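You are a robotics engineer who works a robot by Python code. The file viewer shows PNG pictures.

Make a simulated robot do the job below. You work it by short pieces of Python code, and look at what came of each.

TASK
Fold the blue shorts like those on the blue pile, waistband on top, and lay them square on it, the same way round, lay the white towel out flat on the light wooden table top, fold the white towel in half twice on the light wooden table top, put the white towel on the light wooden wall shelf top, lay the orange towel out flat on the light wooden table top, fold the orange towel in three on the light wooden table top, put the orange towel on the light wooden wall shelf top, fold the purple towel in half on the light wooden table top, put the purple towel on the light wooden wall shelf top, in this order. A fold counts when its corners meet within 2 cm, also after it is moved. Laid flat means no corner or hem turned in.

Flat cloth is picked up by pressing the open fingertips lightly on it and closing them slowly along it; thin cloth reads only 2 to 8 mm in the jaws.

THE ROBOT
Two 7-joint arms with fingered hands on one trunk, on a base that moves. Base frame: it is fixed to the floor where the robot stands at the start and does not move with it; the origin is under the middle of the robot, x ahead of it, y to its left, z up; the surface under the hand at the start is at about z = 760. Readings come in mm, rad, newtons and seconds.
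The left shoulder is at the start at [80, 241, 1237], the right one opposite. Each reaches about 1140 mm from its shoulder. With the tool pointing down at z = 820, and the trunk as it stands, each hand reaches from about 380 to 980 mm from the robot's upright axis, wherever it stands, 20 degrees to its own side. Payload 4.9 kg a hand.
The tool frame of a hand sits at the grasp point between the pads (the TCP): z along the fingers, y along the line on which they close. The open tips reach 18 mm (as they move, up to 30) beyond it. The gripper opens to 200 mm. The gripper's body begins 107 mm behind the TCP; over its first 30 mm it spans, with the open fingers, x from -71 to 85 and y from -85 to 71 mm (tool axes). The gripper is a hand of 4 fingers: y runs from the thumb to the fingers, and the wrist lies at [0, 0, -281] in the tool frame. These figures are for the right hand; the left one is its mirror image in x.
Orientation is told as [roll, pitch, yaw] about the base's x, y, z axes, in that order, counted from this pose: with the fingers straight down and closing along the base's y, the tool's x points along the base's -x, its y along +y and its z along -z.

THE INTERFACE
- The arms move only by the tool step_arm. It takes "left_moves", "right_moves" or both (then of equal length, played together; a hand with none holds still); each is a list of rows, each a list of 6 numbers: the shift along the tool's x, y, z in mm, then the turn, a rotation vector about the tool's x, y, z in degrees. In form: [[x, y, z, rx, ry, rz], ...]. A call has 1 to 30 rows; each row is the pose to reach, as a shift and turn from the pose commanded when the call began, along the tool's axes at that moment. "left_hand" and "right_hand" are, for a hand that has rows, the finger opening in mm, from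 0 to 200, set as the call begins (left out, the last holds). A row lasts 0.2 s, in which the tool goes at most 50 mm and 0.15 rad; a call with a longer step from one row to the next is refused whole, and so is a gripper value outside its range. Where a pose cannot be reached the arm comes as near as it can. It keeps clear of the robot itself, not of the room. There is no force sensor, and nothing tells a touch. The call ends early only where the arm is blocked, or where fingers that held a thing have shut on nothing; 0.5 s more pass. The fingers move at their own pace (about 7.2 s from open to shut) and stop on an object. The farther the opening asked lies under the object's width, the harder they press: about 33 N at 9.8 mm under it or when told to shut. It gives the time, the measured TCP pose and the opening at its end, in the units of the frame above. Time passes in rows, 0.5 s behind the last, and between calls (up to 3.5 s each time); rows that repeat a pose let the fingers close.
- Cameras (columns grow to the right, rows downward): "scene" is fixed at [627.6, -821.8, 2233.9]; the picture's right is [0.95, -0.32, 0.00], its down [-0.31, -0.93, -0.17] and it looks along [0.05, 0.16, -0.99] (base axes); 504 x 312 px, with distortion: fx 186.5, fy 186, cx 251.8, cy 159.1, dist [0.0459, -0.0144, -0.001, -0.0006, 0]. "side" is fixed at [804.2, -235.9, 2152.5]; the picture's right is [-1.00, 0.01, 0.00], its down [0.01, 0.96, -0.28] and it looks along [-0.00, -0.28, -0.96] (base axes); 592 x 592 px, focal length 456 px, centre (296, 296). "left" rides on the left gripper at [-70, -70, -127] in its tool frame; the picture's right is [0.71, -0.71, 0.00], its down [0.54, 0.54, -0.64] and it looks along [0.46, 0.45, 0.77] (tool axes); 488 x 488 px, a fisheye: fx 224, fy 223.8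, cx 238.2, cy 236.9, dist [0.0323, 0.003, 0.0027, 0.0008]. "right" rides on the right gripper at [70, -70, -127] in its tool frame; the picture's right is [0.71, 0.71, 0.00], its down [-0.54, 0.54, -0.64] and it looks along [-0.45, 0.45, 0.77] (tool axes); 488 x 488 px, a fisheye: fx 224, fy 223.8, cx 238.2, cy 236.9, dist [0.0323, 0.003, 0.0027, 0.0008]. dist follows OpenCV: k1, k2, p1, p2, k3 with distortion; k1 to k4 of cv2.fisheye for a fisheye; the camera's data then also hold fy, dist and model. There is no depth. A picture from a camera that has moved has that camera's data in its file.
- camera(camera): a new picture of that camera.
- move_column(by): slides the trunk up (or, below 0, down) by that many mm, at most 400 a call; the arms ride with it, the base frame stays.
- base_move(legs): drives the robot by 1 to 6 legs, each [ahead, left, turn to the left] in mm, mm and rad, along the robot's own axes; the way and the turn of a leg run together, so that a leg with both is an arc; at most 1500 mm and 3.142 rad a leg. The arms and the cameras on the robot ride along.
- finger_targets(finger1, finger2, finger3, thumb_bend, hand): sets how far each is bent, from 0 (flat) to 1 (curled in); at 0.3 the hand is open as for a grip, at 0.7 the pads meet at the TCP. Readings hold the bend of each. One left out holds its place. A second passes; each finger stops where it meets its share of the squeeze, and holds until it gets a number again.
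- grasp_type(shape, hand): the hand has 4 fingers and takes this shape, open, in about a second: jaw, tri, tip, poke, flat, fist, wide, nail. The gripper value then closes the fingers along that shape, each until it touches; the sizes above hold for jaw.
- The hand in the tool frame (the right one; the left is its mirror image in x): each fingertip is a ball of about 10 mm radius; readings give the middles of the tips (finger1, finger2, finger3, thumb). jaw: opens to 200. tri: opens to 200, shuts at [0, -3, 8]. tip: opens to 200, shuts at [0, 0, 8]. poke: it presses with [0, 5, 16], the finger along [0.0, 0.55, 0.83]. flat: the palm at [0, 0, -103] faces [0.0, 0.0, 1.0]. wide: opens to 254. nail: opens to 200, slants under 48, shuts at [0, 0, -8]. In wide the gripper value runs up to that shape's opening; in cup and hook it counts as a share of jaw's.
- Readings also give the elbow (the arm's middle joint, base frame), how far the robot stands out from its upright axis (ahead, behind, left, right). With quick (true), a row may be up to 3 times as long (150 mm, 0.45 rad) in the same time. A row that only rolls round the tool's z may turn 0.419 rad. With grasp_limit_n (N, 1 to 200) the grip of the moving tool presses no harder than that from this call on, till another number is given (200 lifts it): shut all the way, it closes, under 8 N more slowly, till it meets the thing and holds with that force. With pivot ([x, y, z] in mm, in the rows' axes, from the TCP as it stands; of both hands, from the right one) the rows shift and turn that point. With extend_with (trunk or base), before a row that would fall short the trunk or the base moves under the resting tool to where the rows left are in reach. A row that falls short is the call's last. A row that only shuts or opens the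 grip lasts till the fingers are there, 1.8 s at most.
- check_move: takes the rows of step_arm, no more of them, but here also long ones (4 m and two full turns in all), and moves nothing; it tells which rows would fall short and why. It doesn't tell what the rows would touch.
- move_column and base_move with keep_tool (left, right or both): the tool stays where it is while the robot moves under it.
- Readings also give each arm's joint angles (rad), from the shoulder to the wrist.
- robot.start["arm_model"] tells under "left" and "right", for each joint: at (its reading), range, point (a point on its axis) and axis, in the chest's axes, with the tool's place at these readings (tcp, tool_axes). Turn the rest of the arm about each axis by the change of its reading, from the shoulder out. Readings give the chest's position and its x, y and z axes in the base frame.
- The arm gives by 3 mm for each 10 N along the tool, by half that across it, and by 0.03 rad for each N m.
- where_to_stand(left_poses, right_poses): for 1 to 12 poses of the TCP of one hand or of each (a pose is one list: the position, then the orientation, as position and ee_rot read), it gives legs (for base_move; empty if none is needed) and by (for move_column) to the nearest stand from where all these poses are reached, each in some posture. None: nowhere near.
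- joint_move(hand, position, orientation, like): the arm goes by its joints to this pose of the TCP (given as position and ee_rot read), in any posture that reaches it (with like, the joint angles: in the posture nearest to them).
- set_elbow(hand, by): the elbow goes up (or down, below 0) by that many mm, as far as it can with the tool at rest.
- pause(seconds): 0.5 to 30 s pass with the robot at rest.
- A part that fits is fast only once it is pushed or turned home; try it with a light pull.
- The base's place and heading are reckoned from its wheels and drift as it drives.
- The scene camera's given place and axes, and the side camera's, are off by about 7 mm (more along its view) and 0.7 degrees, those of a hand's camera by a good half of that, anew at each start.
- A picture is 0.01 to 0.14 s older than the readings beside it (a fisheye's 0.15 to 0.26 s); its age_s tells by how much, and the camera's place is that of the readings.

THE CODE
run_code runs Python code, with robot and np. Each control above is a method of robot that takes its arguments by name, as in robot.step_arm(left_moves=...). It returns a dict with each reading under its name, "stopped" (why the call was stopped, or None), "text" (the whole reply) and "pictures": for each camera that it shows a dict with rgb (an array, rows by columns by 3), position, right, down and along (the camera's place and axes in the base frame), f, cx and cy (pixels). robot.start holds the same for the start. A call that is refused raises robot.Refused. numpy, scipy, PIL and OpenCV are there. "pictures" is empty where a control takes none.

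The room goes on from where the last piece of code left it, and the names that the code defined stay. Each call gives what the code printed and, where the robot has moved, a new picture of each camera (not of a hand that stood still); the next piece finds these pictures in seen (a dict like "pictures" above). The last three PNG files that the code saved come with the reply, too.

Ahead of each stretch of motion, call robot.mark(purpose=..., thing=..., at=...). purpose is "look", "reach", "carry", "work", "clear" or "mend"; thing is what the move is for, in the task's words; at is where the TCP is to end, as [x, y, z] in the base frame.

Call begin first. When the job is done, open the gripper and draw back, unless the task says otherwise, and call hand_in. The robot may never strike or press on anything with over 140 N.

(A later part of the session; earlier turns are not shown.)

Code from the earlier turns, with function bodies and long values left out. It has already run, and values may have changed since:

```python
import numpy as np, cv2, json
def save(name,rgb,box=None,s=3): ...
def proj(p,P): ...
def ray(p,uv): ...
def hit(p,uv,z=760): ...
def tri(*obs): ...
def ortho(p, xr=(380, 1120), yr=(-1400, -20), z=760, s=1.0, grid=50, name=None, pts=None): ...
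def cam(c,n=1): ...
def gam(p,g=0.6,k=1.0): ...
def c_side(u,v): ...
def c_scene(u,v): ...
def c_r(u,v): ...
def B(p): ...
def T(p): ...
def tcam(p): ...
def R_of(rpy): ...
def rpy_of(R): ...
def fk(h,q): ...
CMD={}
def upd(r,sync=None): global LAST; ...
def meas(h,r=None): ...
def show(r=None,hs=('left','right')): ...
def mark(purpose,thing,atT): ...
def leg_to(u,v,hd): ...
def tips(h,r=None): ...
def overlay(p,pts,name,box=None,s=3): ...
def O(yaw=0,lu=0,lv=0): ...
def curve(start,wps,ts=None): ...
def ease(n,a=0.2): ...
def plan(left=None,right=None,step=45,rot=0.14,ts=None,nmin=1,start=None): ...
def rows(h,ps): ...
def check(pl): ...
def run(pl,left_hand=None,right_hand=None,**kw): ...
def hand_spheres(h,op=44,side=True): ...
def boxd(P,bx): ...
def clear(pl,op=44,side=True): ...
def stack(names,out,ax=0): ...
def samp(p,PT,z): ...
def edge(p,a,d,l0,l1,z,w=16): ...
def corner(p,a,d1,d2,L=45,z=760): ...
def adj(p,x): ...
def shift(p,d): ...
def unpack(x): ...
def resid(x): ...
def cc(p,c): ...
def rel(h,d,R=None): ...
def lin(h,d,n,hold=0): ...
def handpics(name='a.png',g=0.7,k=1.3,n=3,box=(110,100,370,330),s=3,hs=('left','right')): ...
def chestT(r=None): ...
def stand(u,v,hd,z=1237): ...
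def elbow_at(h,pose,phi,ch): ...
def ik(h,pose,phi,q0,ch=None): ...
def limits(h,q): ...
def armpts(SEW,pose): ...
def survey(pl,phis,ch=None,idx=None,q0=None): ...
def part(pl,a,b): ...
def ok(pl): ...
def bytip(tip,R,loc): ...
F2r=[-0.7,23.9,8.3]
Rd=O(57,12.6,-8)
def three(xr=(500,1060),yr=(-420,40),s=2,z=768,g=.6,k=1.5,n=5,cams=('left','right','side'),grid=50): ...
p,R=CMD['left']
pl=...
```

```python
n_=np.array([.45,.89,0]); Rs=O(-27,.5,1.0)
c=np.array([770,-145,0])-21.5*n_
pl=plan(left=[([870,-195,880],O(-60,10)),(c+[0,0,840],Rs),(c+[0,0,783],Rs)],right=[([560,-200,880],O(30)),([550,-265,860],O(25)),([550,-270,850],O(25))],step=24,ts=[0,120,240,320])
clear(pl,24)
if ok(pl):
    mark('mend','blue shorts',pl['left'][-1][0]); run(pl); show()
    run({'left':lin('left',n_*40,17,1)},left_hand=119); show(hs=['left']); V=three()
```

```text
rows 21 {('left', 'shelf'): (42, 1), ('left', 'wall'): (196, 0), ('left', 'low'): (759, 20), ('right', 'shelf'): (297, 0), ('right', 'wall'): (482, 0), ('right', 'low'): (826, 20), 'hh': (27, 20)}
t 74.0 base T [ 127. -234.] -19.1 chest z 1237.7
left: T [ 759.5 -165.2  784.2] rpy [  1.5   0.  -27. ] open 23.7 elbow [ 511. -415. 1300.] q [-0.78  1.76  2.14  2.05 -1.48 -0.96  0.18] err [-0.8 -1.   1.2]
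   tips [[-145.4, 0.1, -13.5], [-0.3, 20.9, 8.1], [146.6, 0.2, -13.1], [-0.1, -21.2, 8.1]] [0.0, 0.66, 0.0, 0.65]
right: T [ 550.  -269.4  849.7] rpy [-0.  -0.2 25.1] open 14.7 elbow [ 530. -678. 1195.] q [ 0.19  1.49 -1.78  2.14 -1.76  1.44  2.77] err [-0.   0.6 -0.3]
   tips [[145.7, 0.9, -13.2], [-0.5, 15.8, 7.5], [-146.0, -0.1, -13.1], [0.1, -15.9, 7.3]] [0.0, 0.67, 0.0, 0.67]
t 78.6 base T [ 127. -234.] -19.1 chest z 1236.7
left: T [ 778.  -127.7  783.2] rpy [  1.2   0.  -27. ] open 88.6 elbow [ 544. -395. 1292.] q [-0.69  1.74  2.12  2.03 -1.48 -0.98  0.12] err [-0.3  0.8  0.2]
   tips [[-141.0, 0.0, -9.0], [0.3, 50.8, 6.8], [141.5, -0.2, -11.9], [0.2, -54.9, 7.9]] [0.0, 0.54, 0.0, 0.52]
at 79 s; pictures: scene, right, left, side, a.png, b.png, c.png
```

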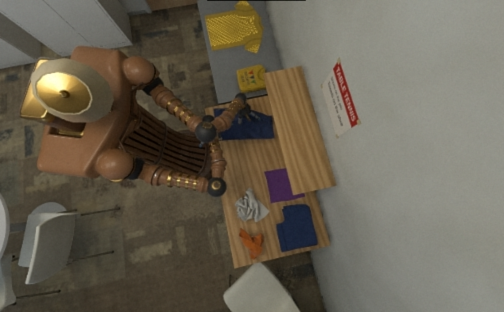

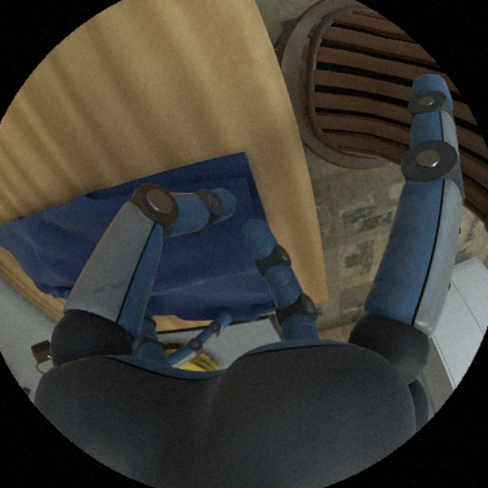

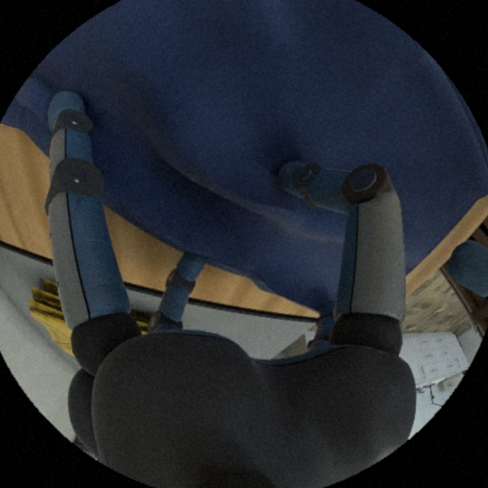

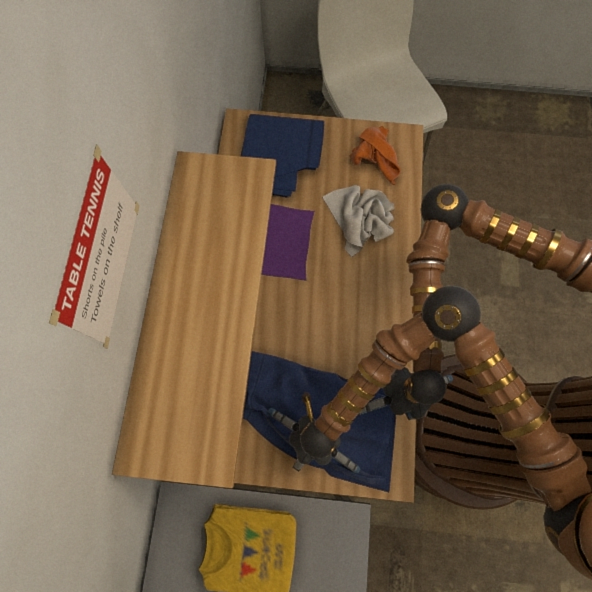

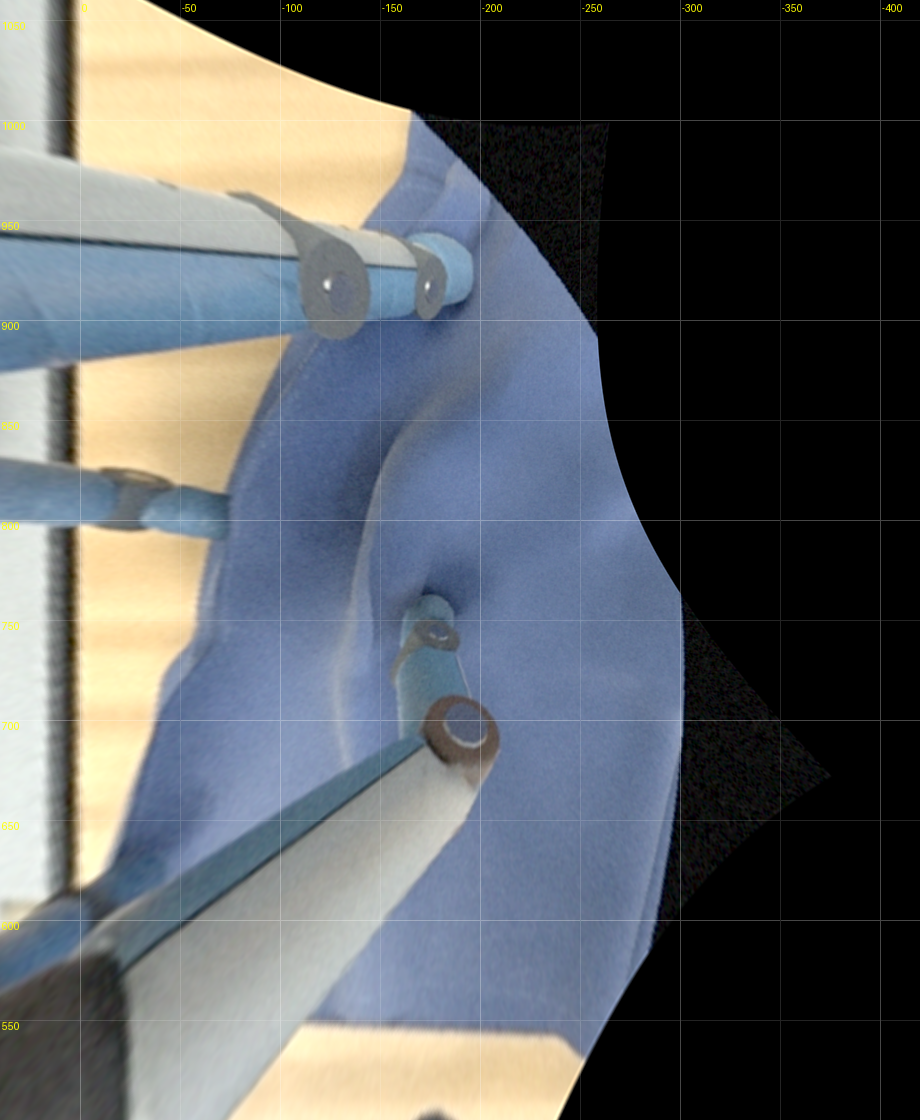

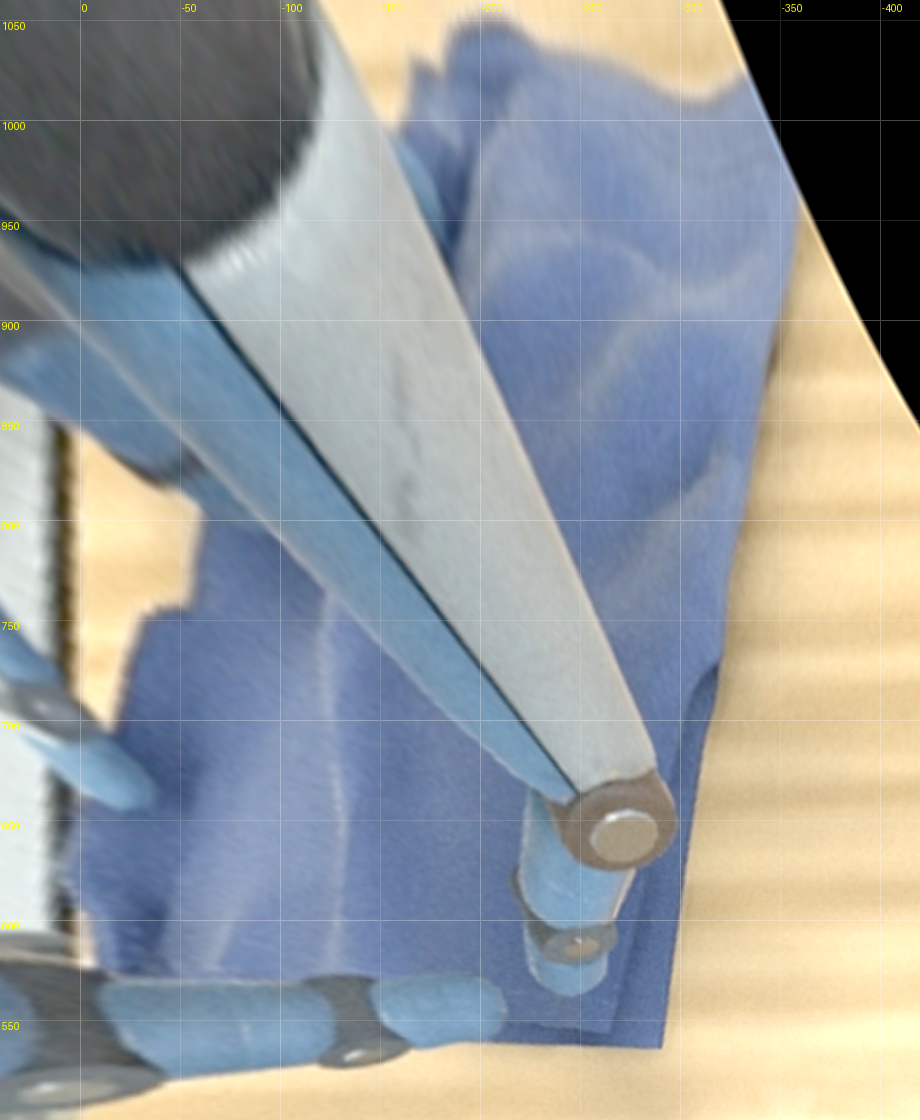

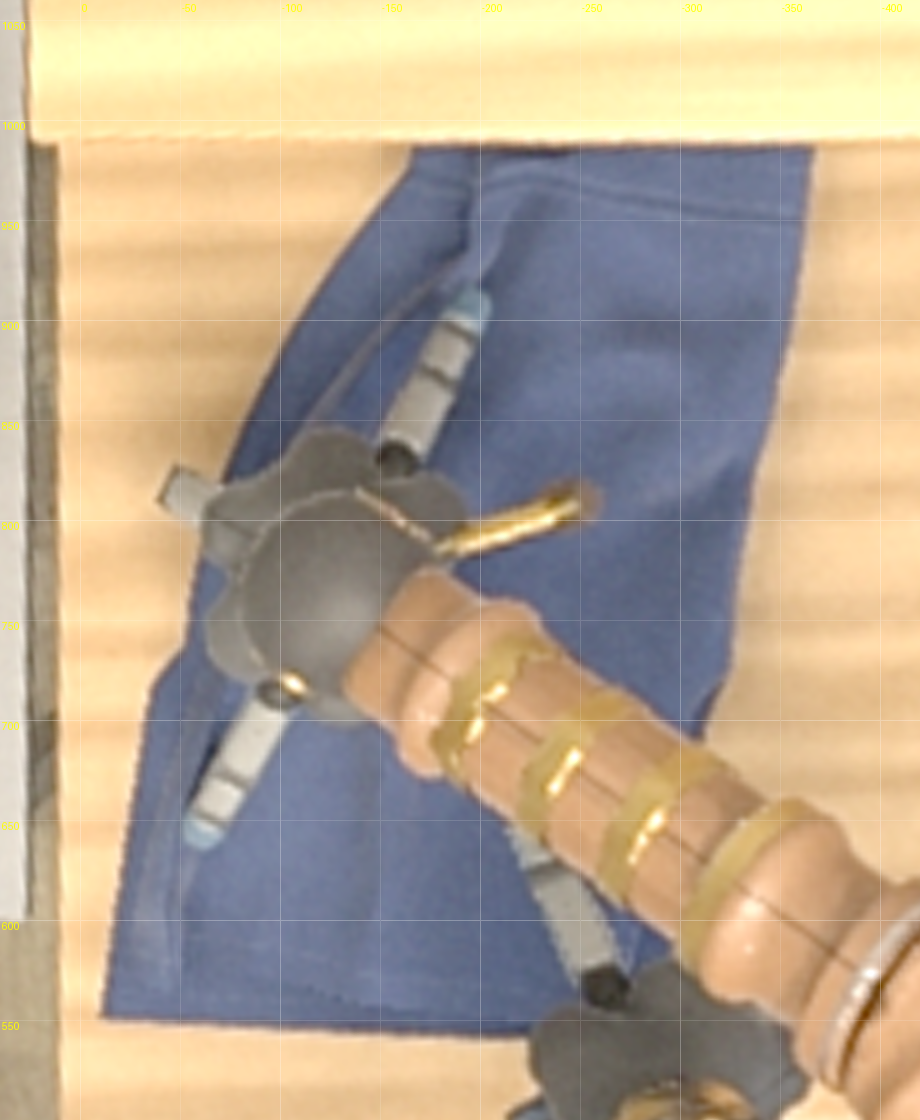

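```python
p,R=CMD['left']
pl=plan(left=[(p+n_*6+[0,0,6],R),(p+n_*22+[0,0,30],R),(p+n_*25+[0,0,110],R)],step=16); clear(pl,119)
run(pl); show(hs=['left']); V=three()
```

```text
rows 10 {('left', 'shelf'): (103, 9), ('left', 'wall'): (270, 8), ('left', 'low'): (762, 0), 'hh': (48, 0)}
t 81.1 base T [ 127. -234.] -19.1 chest z 1237.3
left: T [ 789.2 -105.3  892.7] rpy [  1.2   0.  -27. ] open 118.7 elbow [ 534. -385. 1363.] q [-0.7   1.89  1.95  2.08 -1.68 -1.07  0.15] err [-0.4  1.  -0.3]
   tips [[-146.4, -0.9, -12.4], [0.9, 68.6, 8.0], [146.2, -0.1, -12.7], [-0.1, -68.7, 8.2]] [0.0, 0.46, 0.0, 0.46]
at 81 s; pictures: scene, left, side, a.png, b.png, c.png
```

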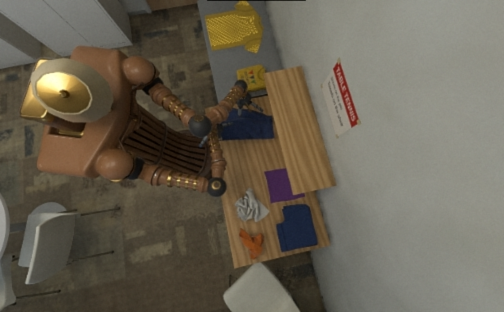

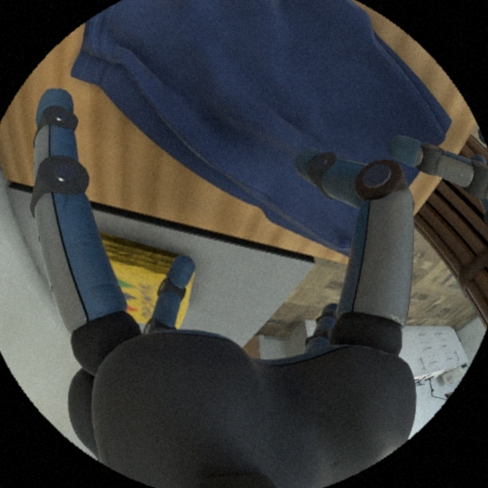

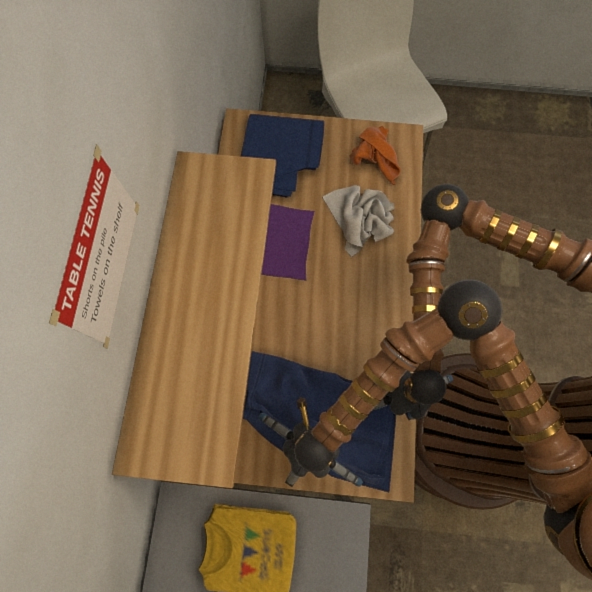

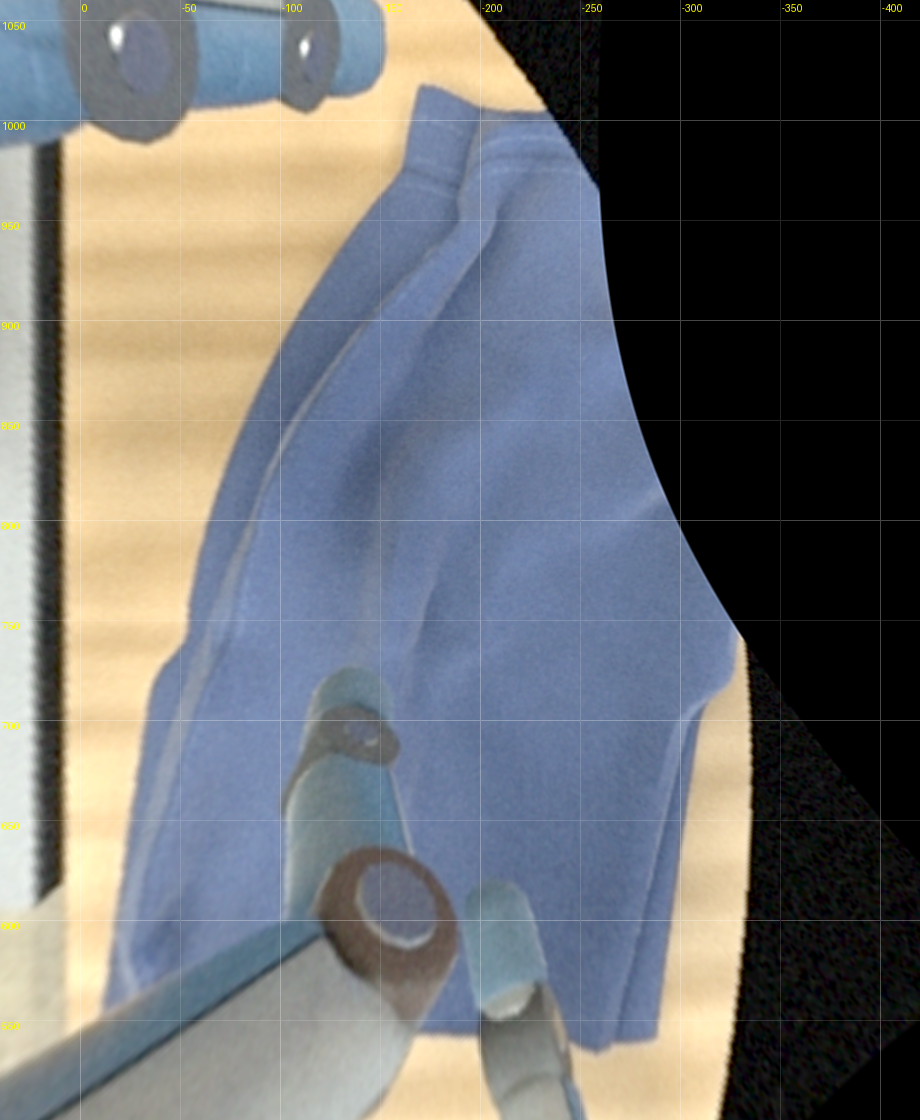

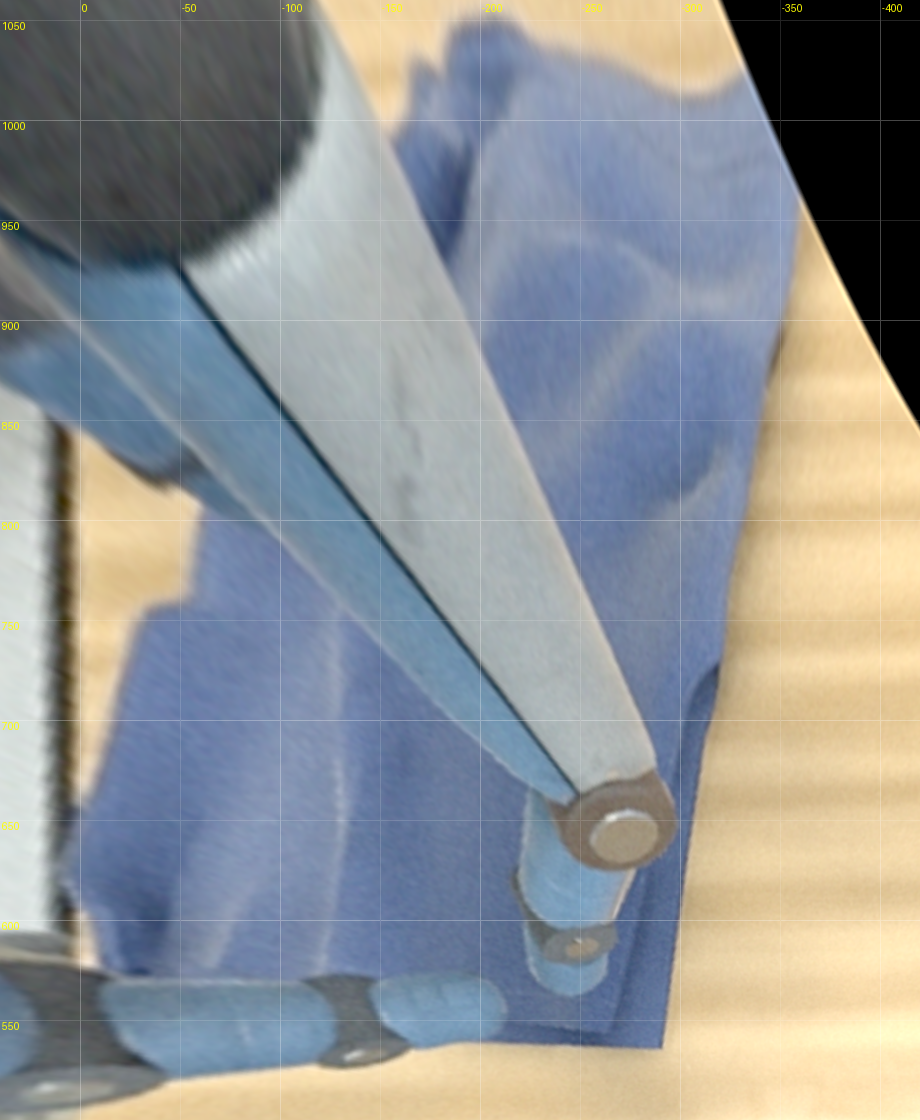

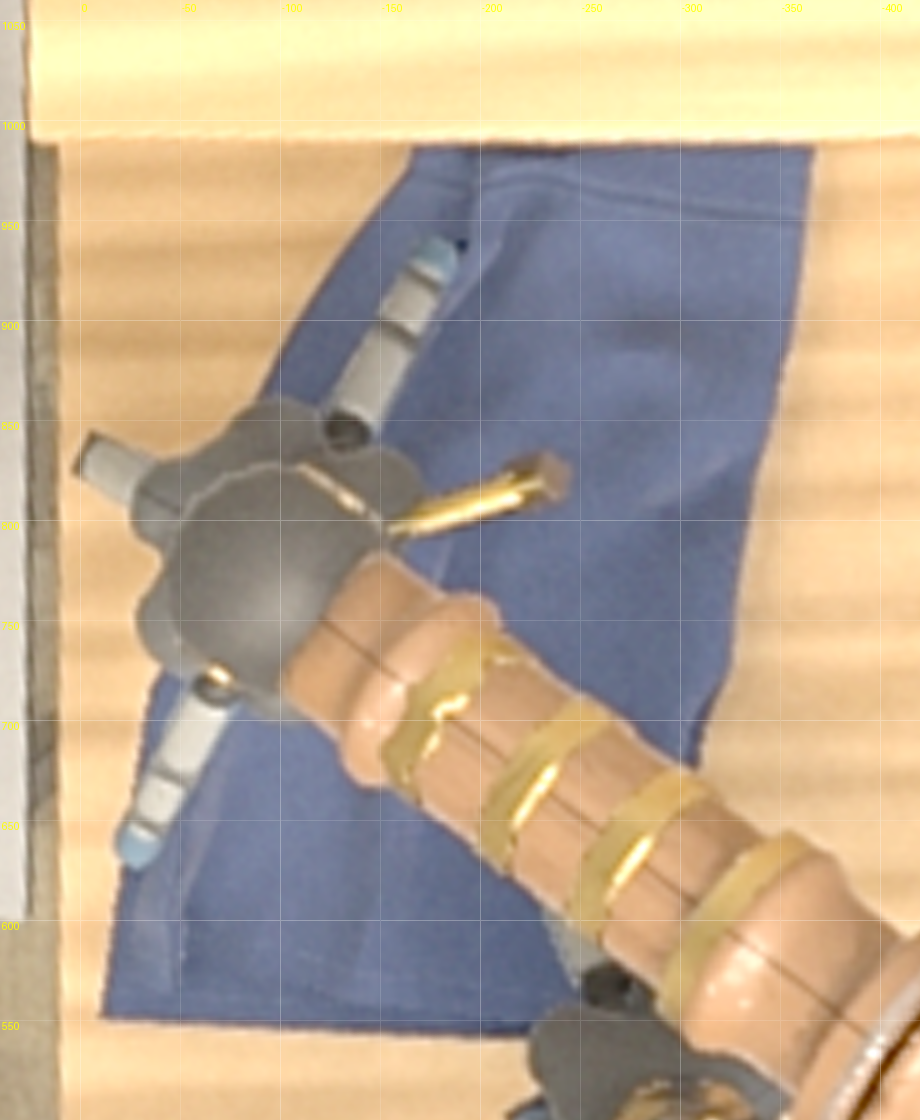

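```python
L5=cam('left',12);S5=cam('side',12);C5=cam('scene',12)
def contrast(p,lo=10,hi=110):
    q=dict(p); q['rgb']=np.clip((p['rgb'].astype(float)-lo)/(hi-lo),0,1).__pow__(0.85).__mul__(255).astype(np.uint8); return q
save('a.png',contrast(L5)['rgb'],(50,0,400,270),4)
save('b.png',contrast(S5,15,100)['rgb'],(235,340,410,500),7)
```

```text
at 81 s; pictures: a.png, b.png
```

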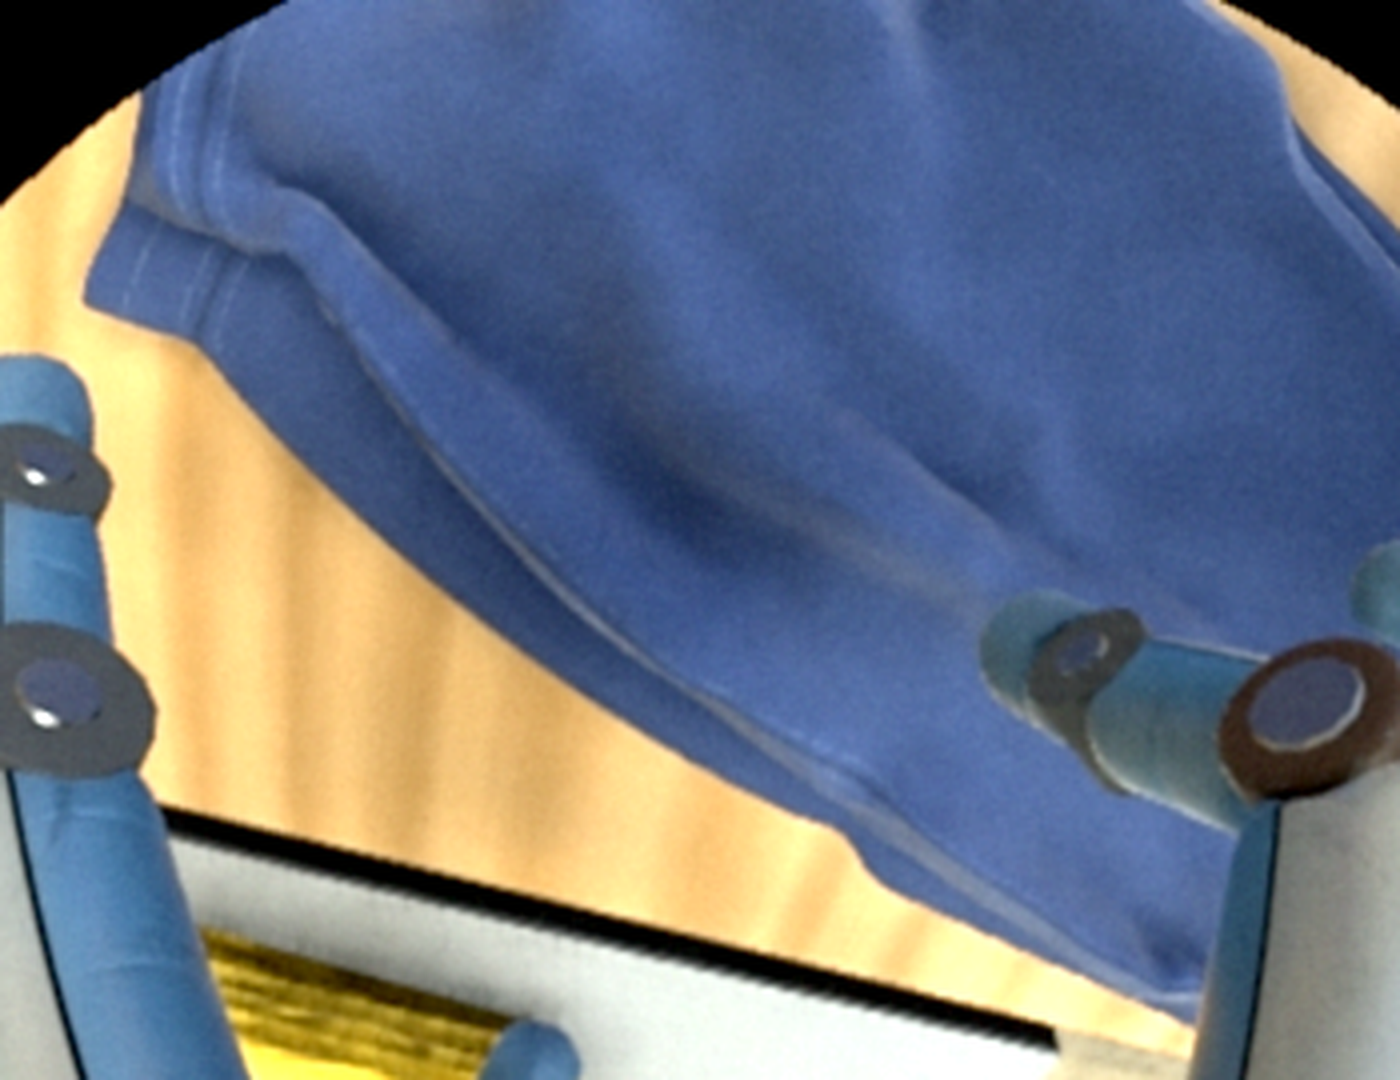

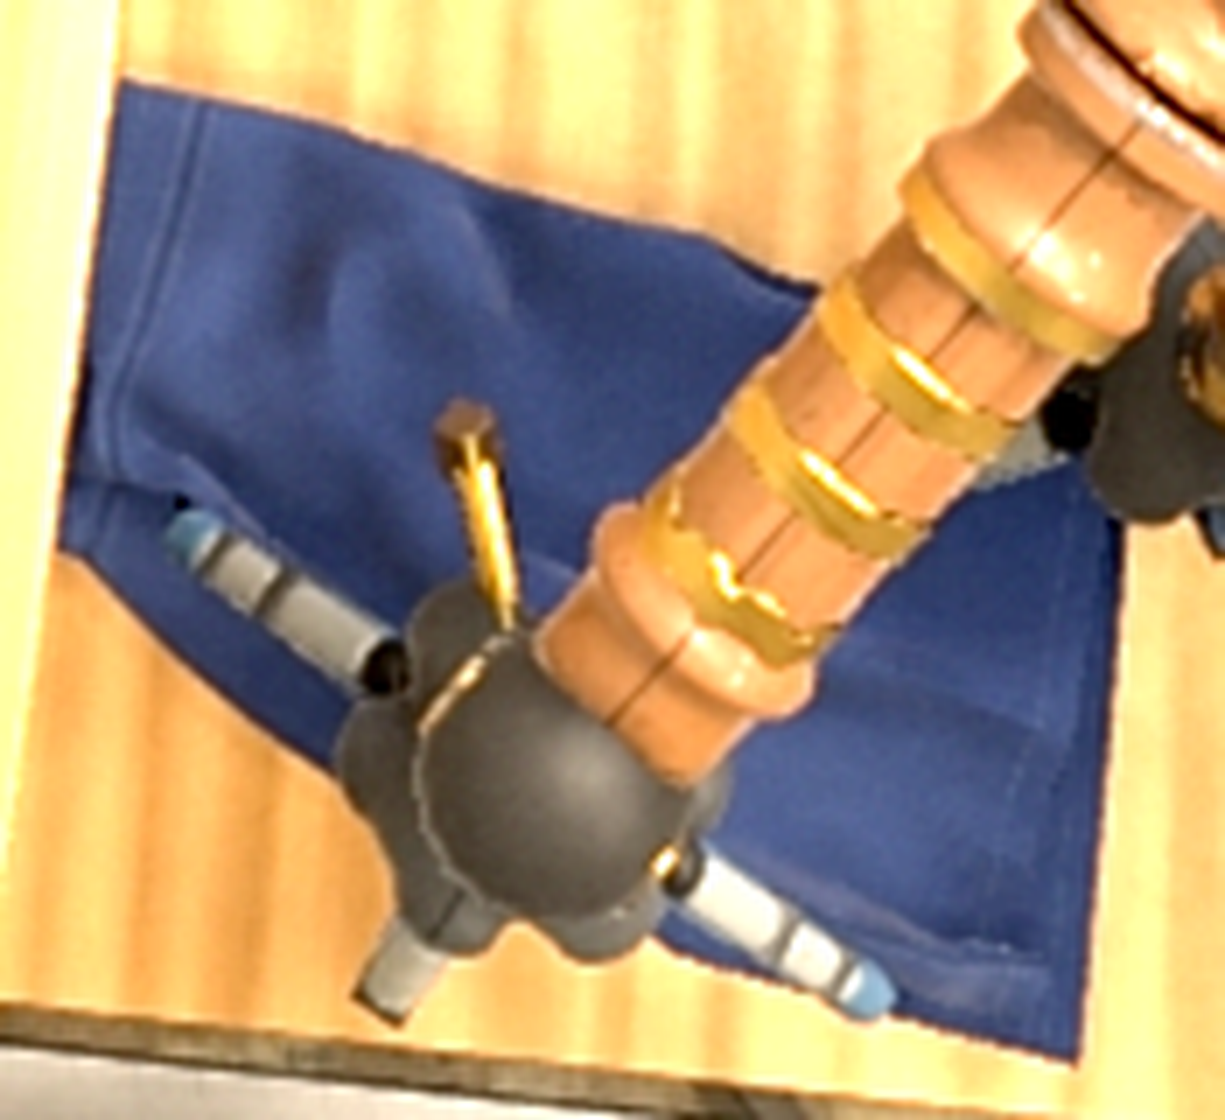

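```python
Rr=O(25); Rl=O(-35,7)
pl=plan(left=[([860,-150,880],O(-32,5)),([922,-184,830],Rl)],right=[([560,-238,810],Rr),([560,-236,781.5],Rr)],step=14,nmin=15)
clear(pl,60)
if ok(pl):
    mark('mend','blue shorts',pl['right'][-1][0]); run(pl,left_hand=36); show()
    run({'right':lin('right',[-9,-25,0],6)}); show(hs=['right'])
    V=three()
    ortho(contrast(V['left']),xr=(840,1060),yr=(-300,-80),z=778,s=4.5,grid=20,name='a.png',pts=[T(t) for t in tips('left')])
```

```text
rows 16 {('left', 'shelf'): (14, 15), ('left', 'wall'): (151, 15), ('left', 'low'): (803, 15), ('right', 'shelf'): (332, 0), ('right', 'wall'): (498, 15), ('right', 'low'): (757, 15), 'hh': (89, 0)}
t 84.8 base T [ 127. -234.] -19.1 chest z 1237.2
left: T [ 921.9 -182.7  829.4] rpy [  3.8  -5.7 -35.4] open 34.6 elbow [ 567. -376. 1295.] q [-0.63  1.74  2.03  1.7  -1.6  -1.    0.25] err [-0.1  1.3 -0.6]
   tips [[-146.3, 0.4, -13.4], [-0.6, 28.4, 9.5], [146.2, -0.1, -12.7], [0.1, -28.4, 8.5]] [0.0, 0.63, 0.0, 0.63]
right: T [ 560.6 -235.   782.9] rpy [ 0.  -0.1 25.1] open 14.1 elbow [ 540. -638. 1154.] q [ 0.1   1.41 -1.86  2.02 -1.85  1.38  2.77] err [0.6 1.  1.4]
   tips [[145.7, 0.9, -13.2], [-0.5, 15.8, 7.5], [-146.0, -0.1, -13.1], [-0.1, -16.1, 8.2]] [0.0, 0.68, 0.0, 0.67]
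t 86.4 base T [ 127. -234.] -19.1 chest z 1237.2
right: T [ 551.4 -259.4  782.9] rpy [ 0.2 -0.3 25.1] open 14.4 elbow [ 529. -664. 1156.] q [ 0.16  1.42 -1.88  2.08 -1.87  1.38  2.76] err [0.4 1.6 1.4]
   tips [[145.7, 0.9, -13.2], [0.2, 16.4, 8.1], [-146.0, -0.1, -13.1], [-0.2, -17.0, 7.9]] [0.0, 0.67, 0.0, 0.67]
at 86 s; pictures: scene, right, left, side, b.png, c.png, a.png
```

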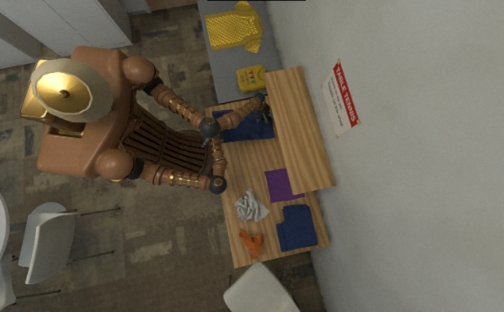

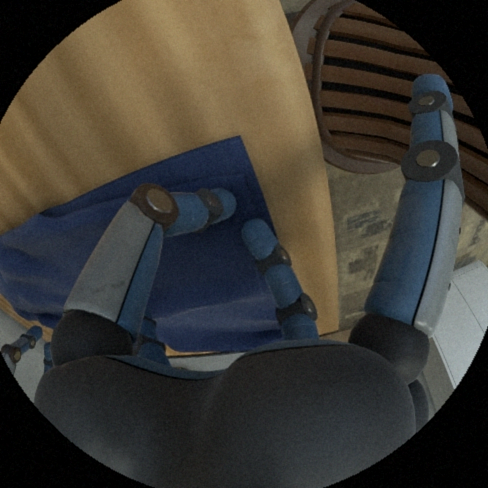

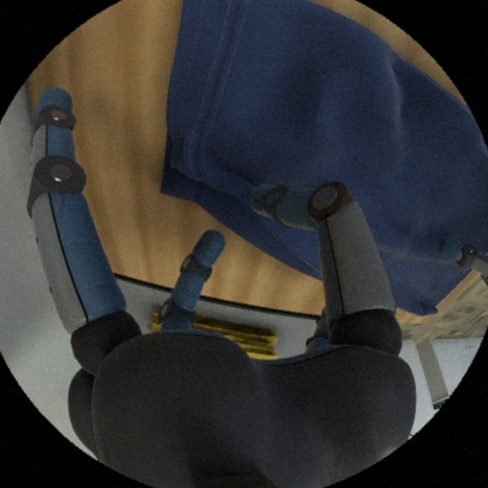

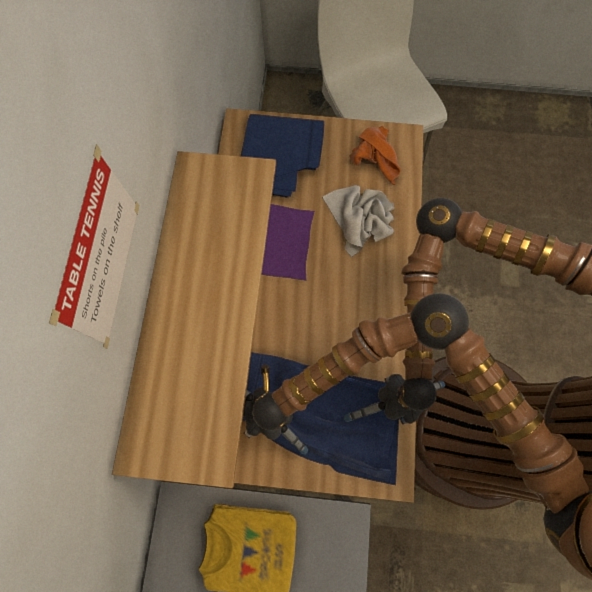

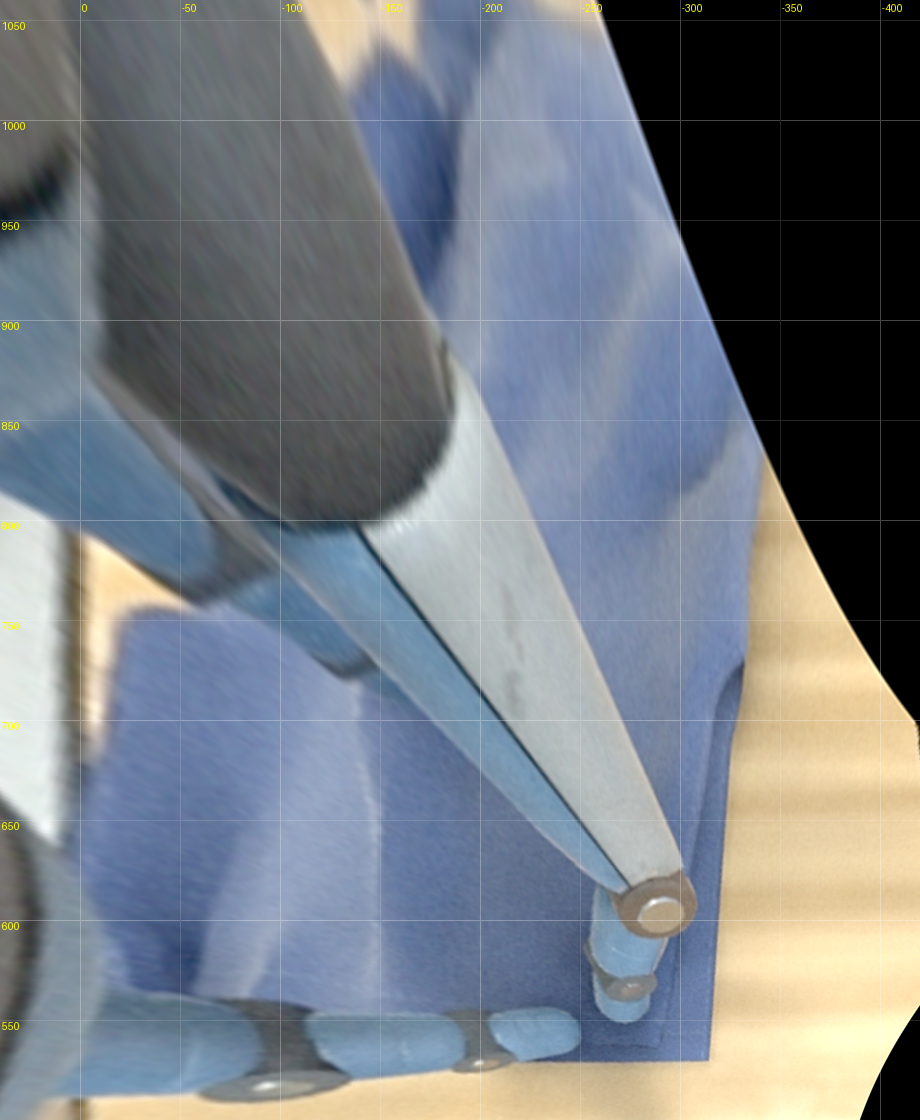

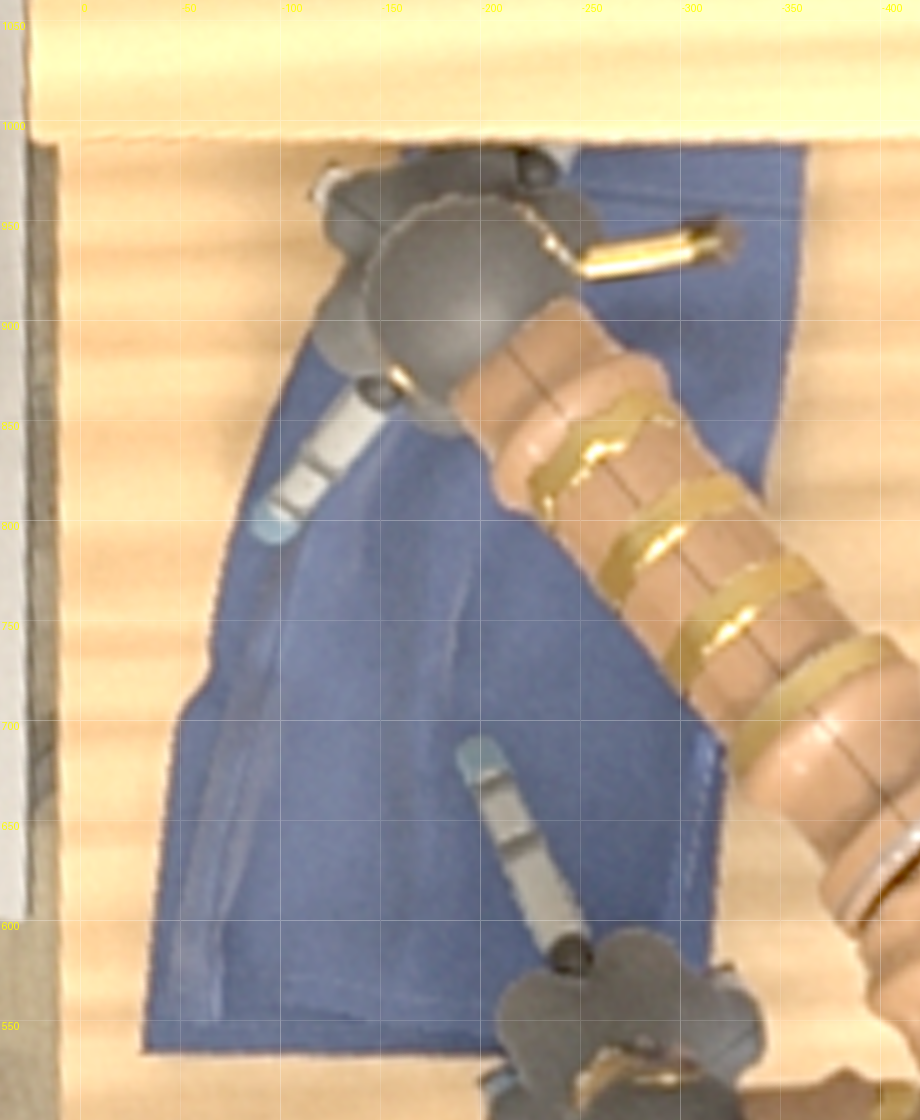

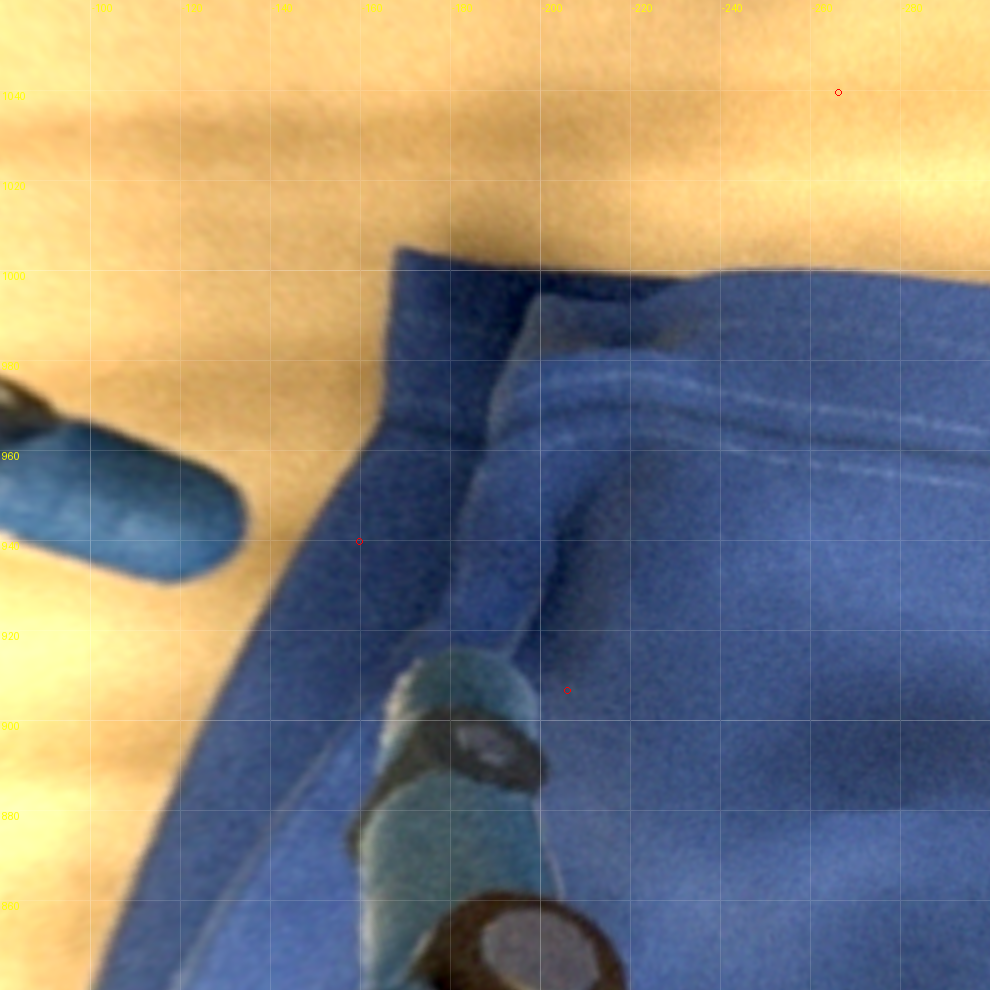

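```python
pl=plan(right=[([553,-255,825],Rr),([560,-150,850],Rr),([574,-60,835],O(24))],step=25)
clear(pl,40)
if ok(pl):
    mark('mend','blue shorts',pl['right'][-1][0]); run(pl,right_hand=36); show()
    R4=cc(cam('right',8),'right');S4=cc(cam('side',8),'side')
    ortho(contrast(R4),xr=(510,750),yr=(-180,40),z=785,s=4,grid=20,name='a.png',pts=[T(t) for t in tips('right')])
    save('b.png',contrast(R4)['rgb'],(20,80,340,300),4)
```

```text
rows 15 {('right', 'shelf'): (320, 12), ('right', 'wall'): (483, 14), ('right', 'low'): (765, 0), 'hh': (95, 8)}
t 90.4 base T [ 127. -234.] -19.1 chest z 1237.2
left: T [ 922.1 -182.7  829.2] rpy [  3.8  -5.7 -35.2] open 34.6 elbow [ 566. -376. 1295.] q [-0.63  1.74  2.03  1.7  -1.6  -1.    0.25] err [ 0.1  1.3 -0.8]
   tips [[-146.3, 0.4, -13.4], [-0.6, 28.4, 9.5], [146.2, -0.1, -12.7], [0.1, -28.4, 8.5]] [0.0, 0.63, 0.0, 0.63]
right: T [573.6 -59.9 835.5] rpy [-0.1 -0.1 23.9] open 36.5 elbow [ 569. -469. 1175.] q [-0.28  1.44 -1.71  1.7  -1.72  1.45  2.83] err [-0.4  0.1  0.5]
   tips [[145.7, 0.9, -13.2], [0.1, 27.0, 7.4], [-146.0, -0.1, -13.1], [0.7, -27.9, 8.5]] [0.0, 0.63, 0.0, 0.63]
at 90 s; pictures: scene, right, side, a.png, b.png
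```

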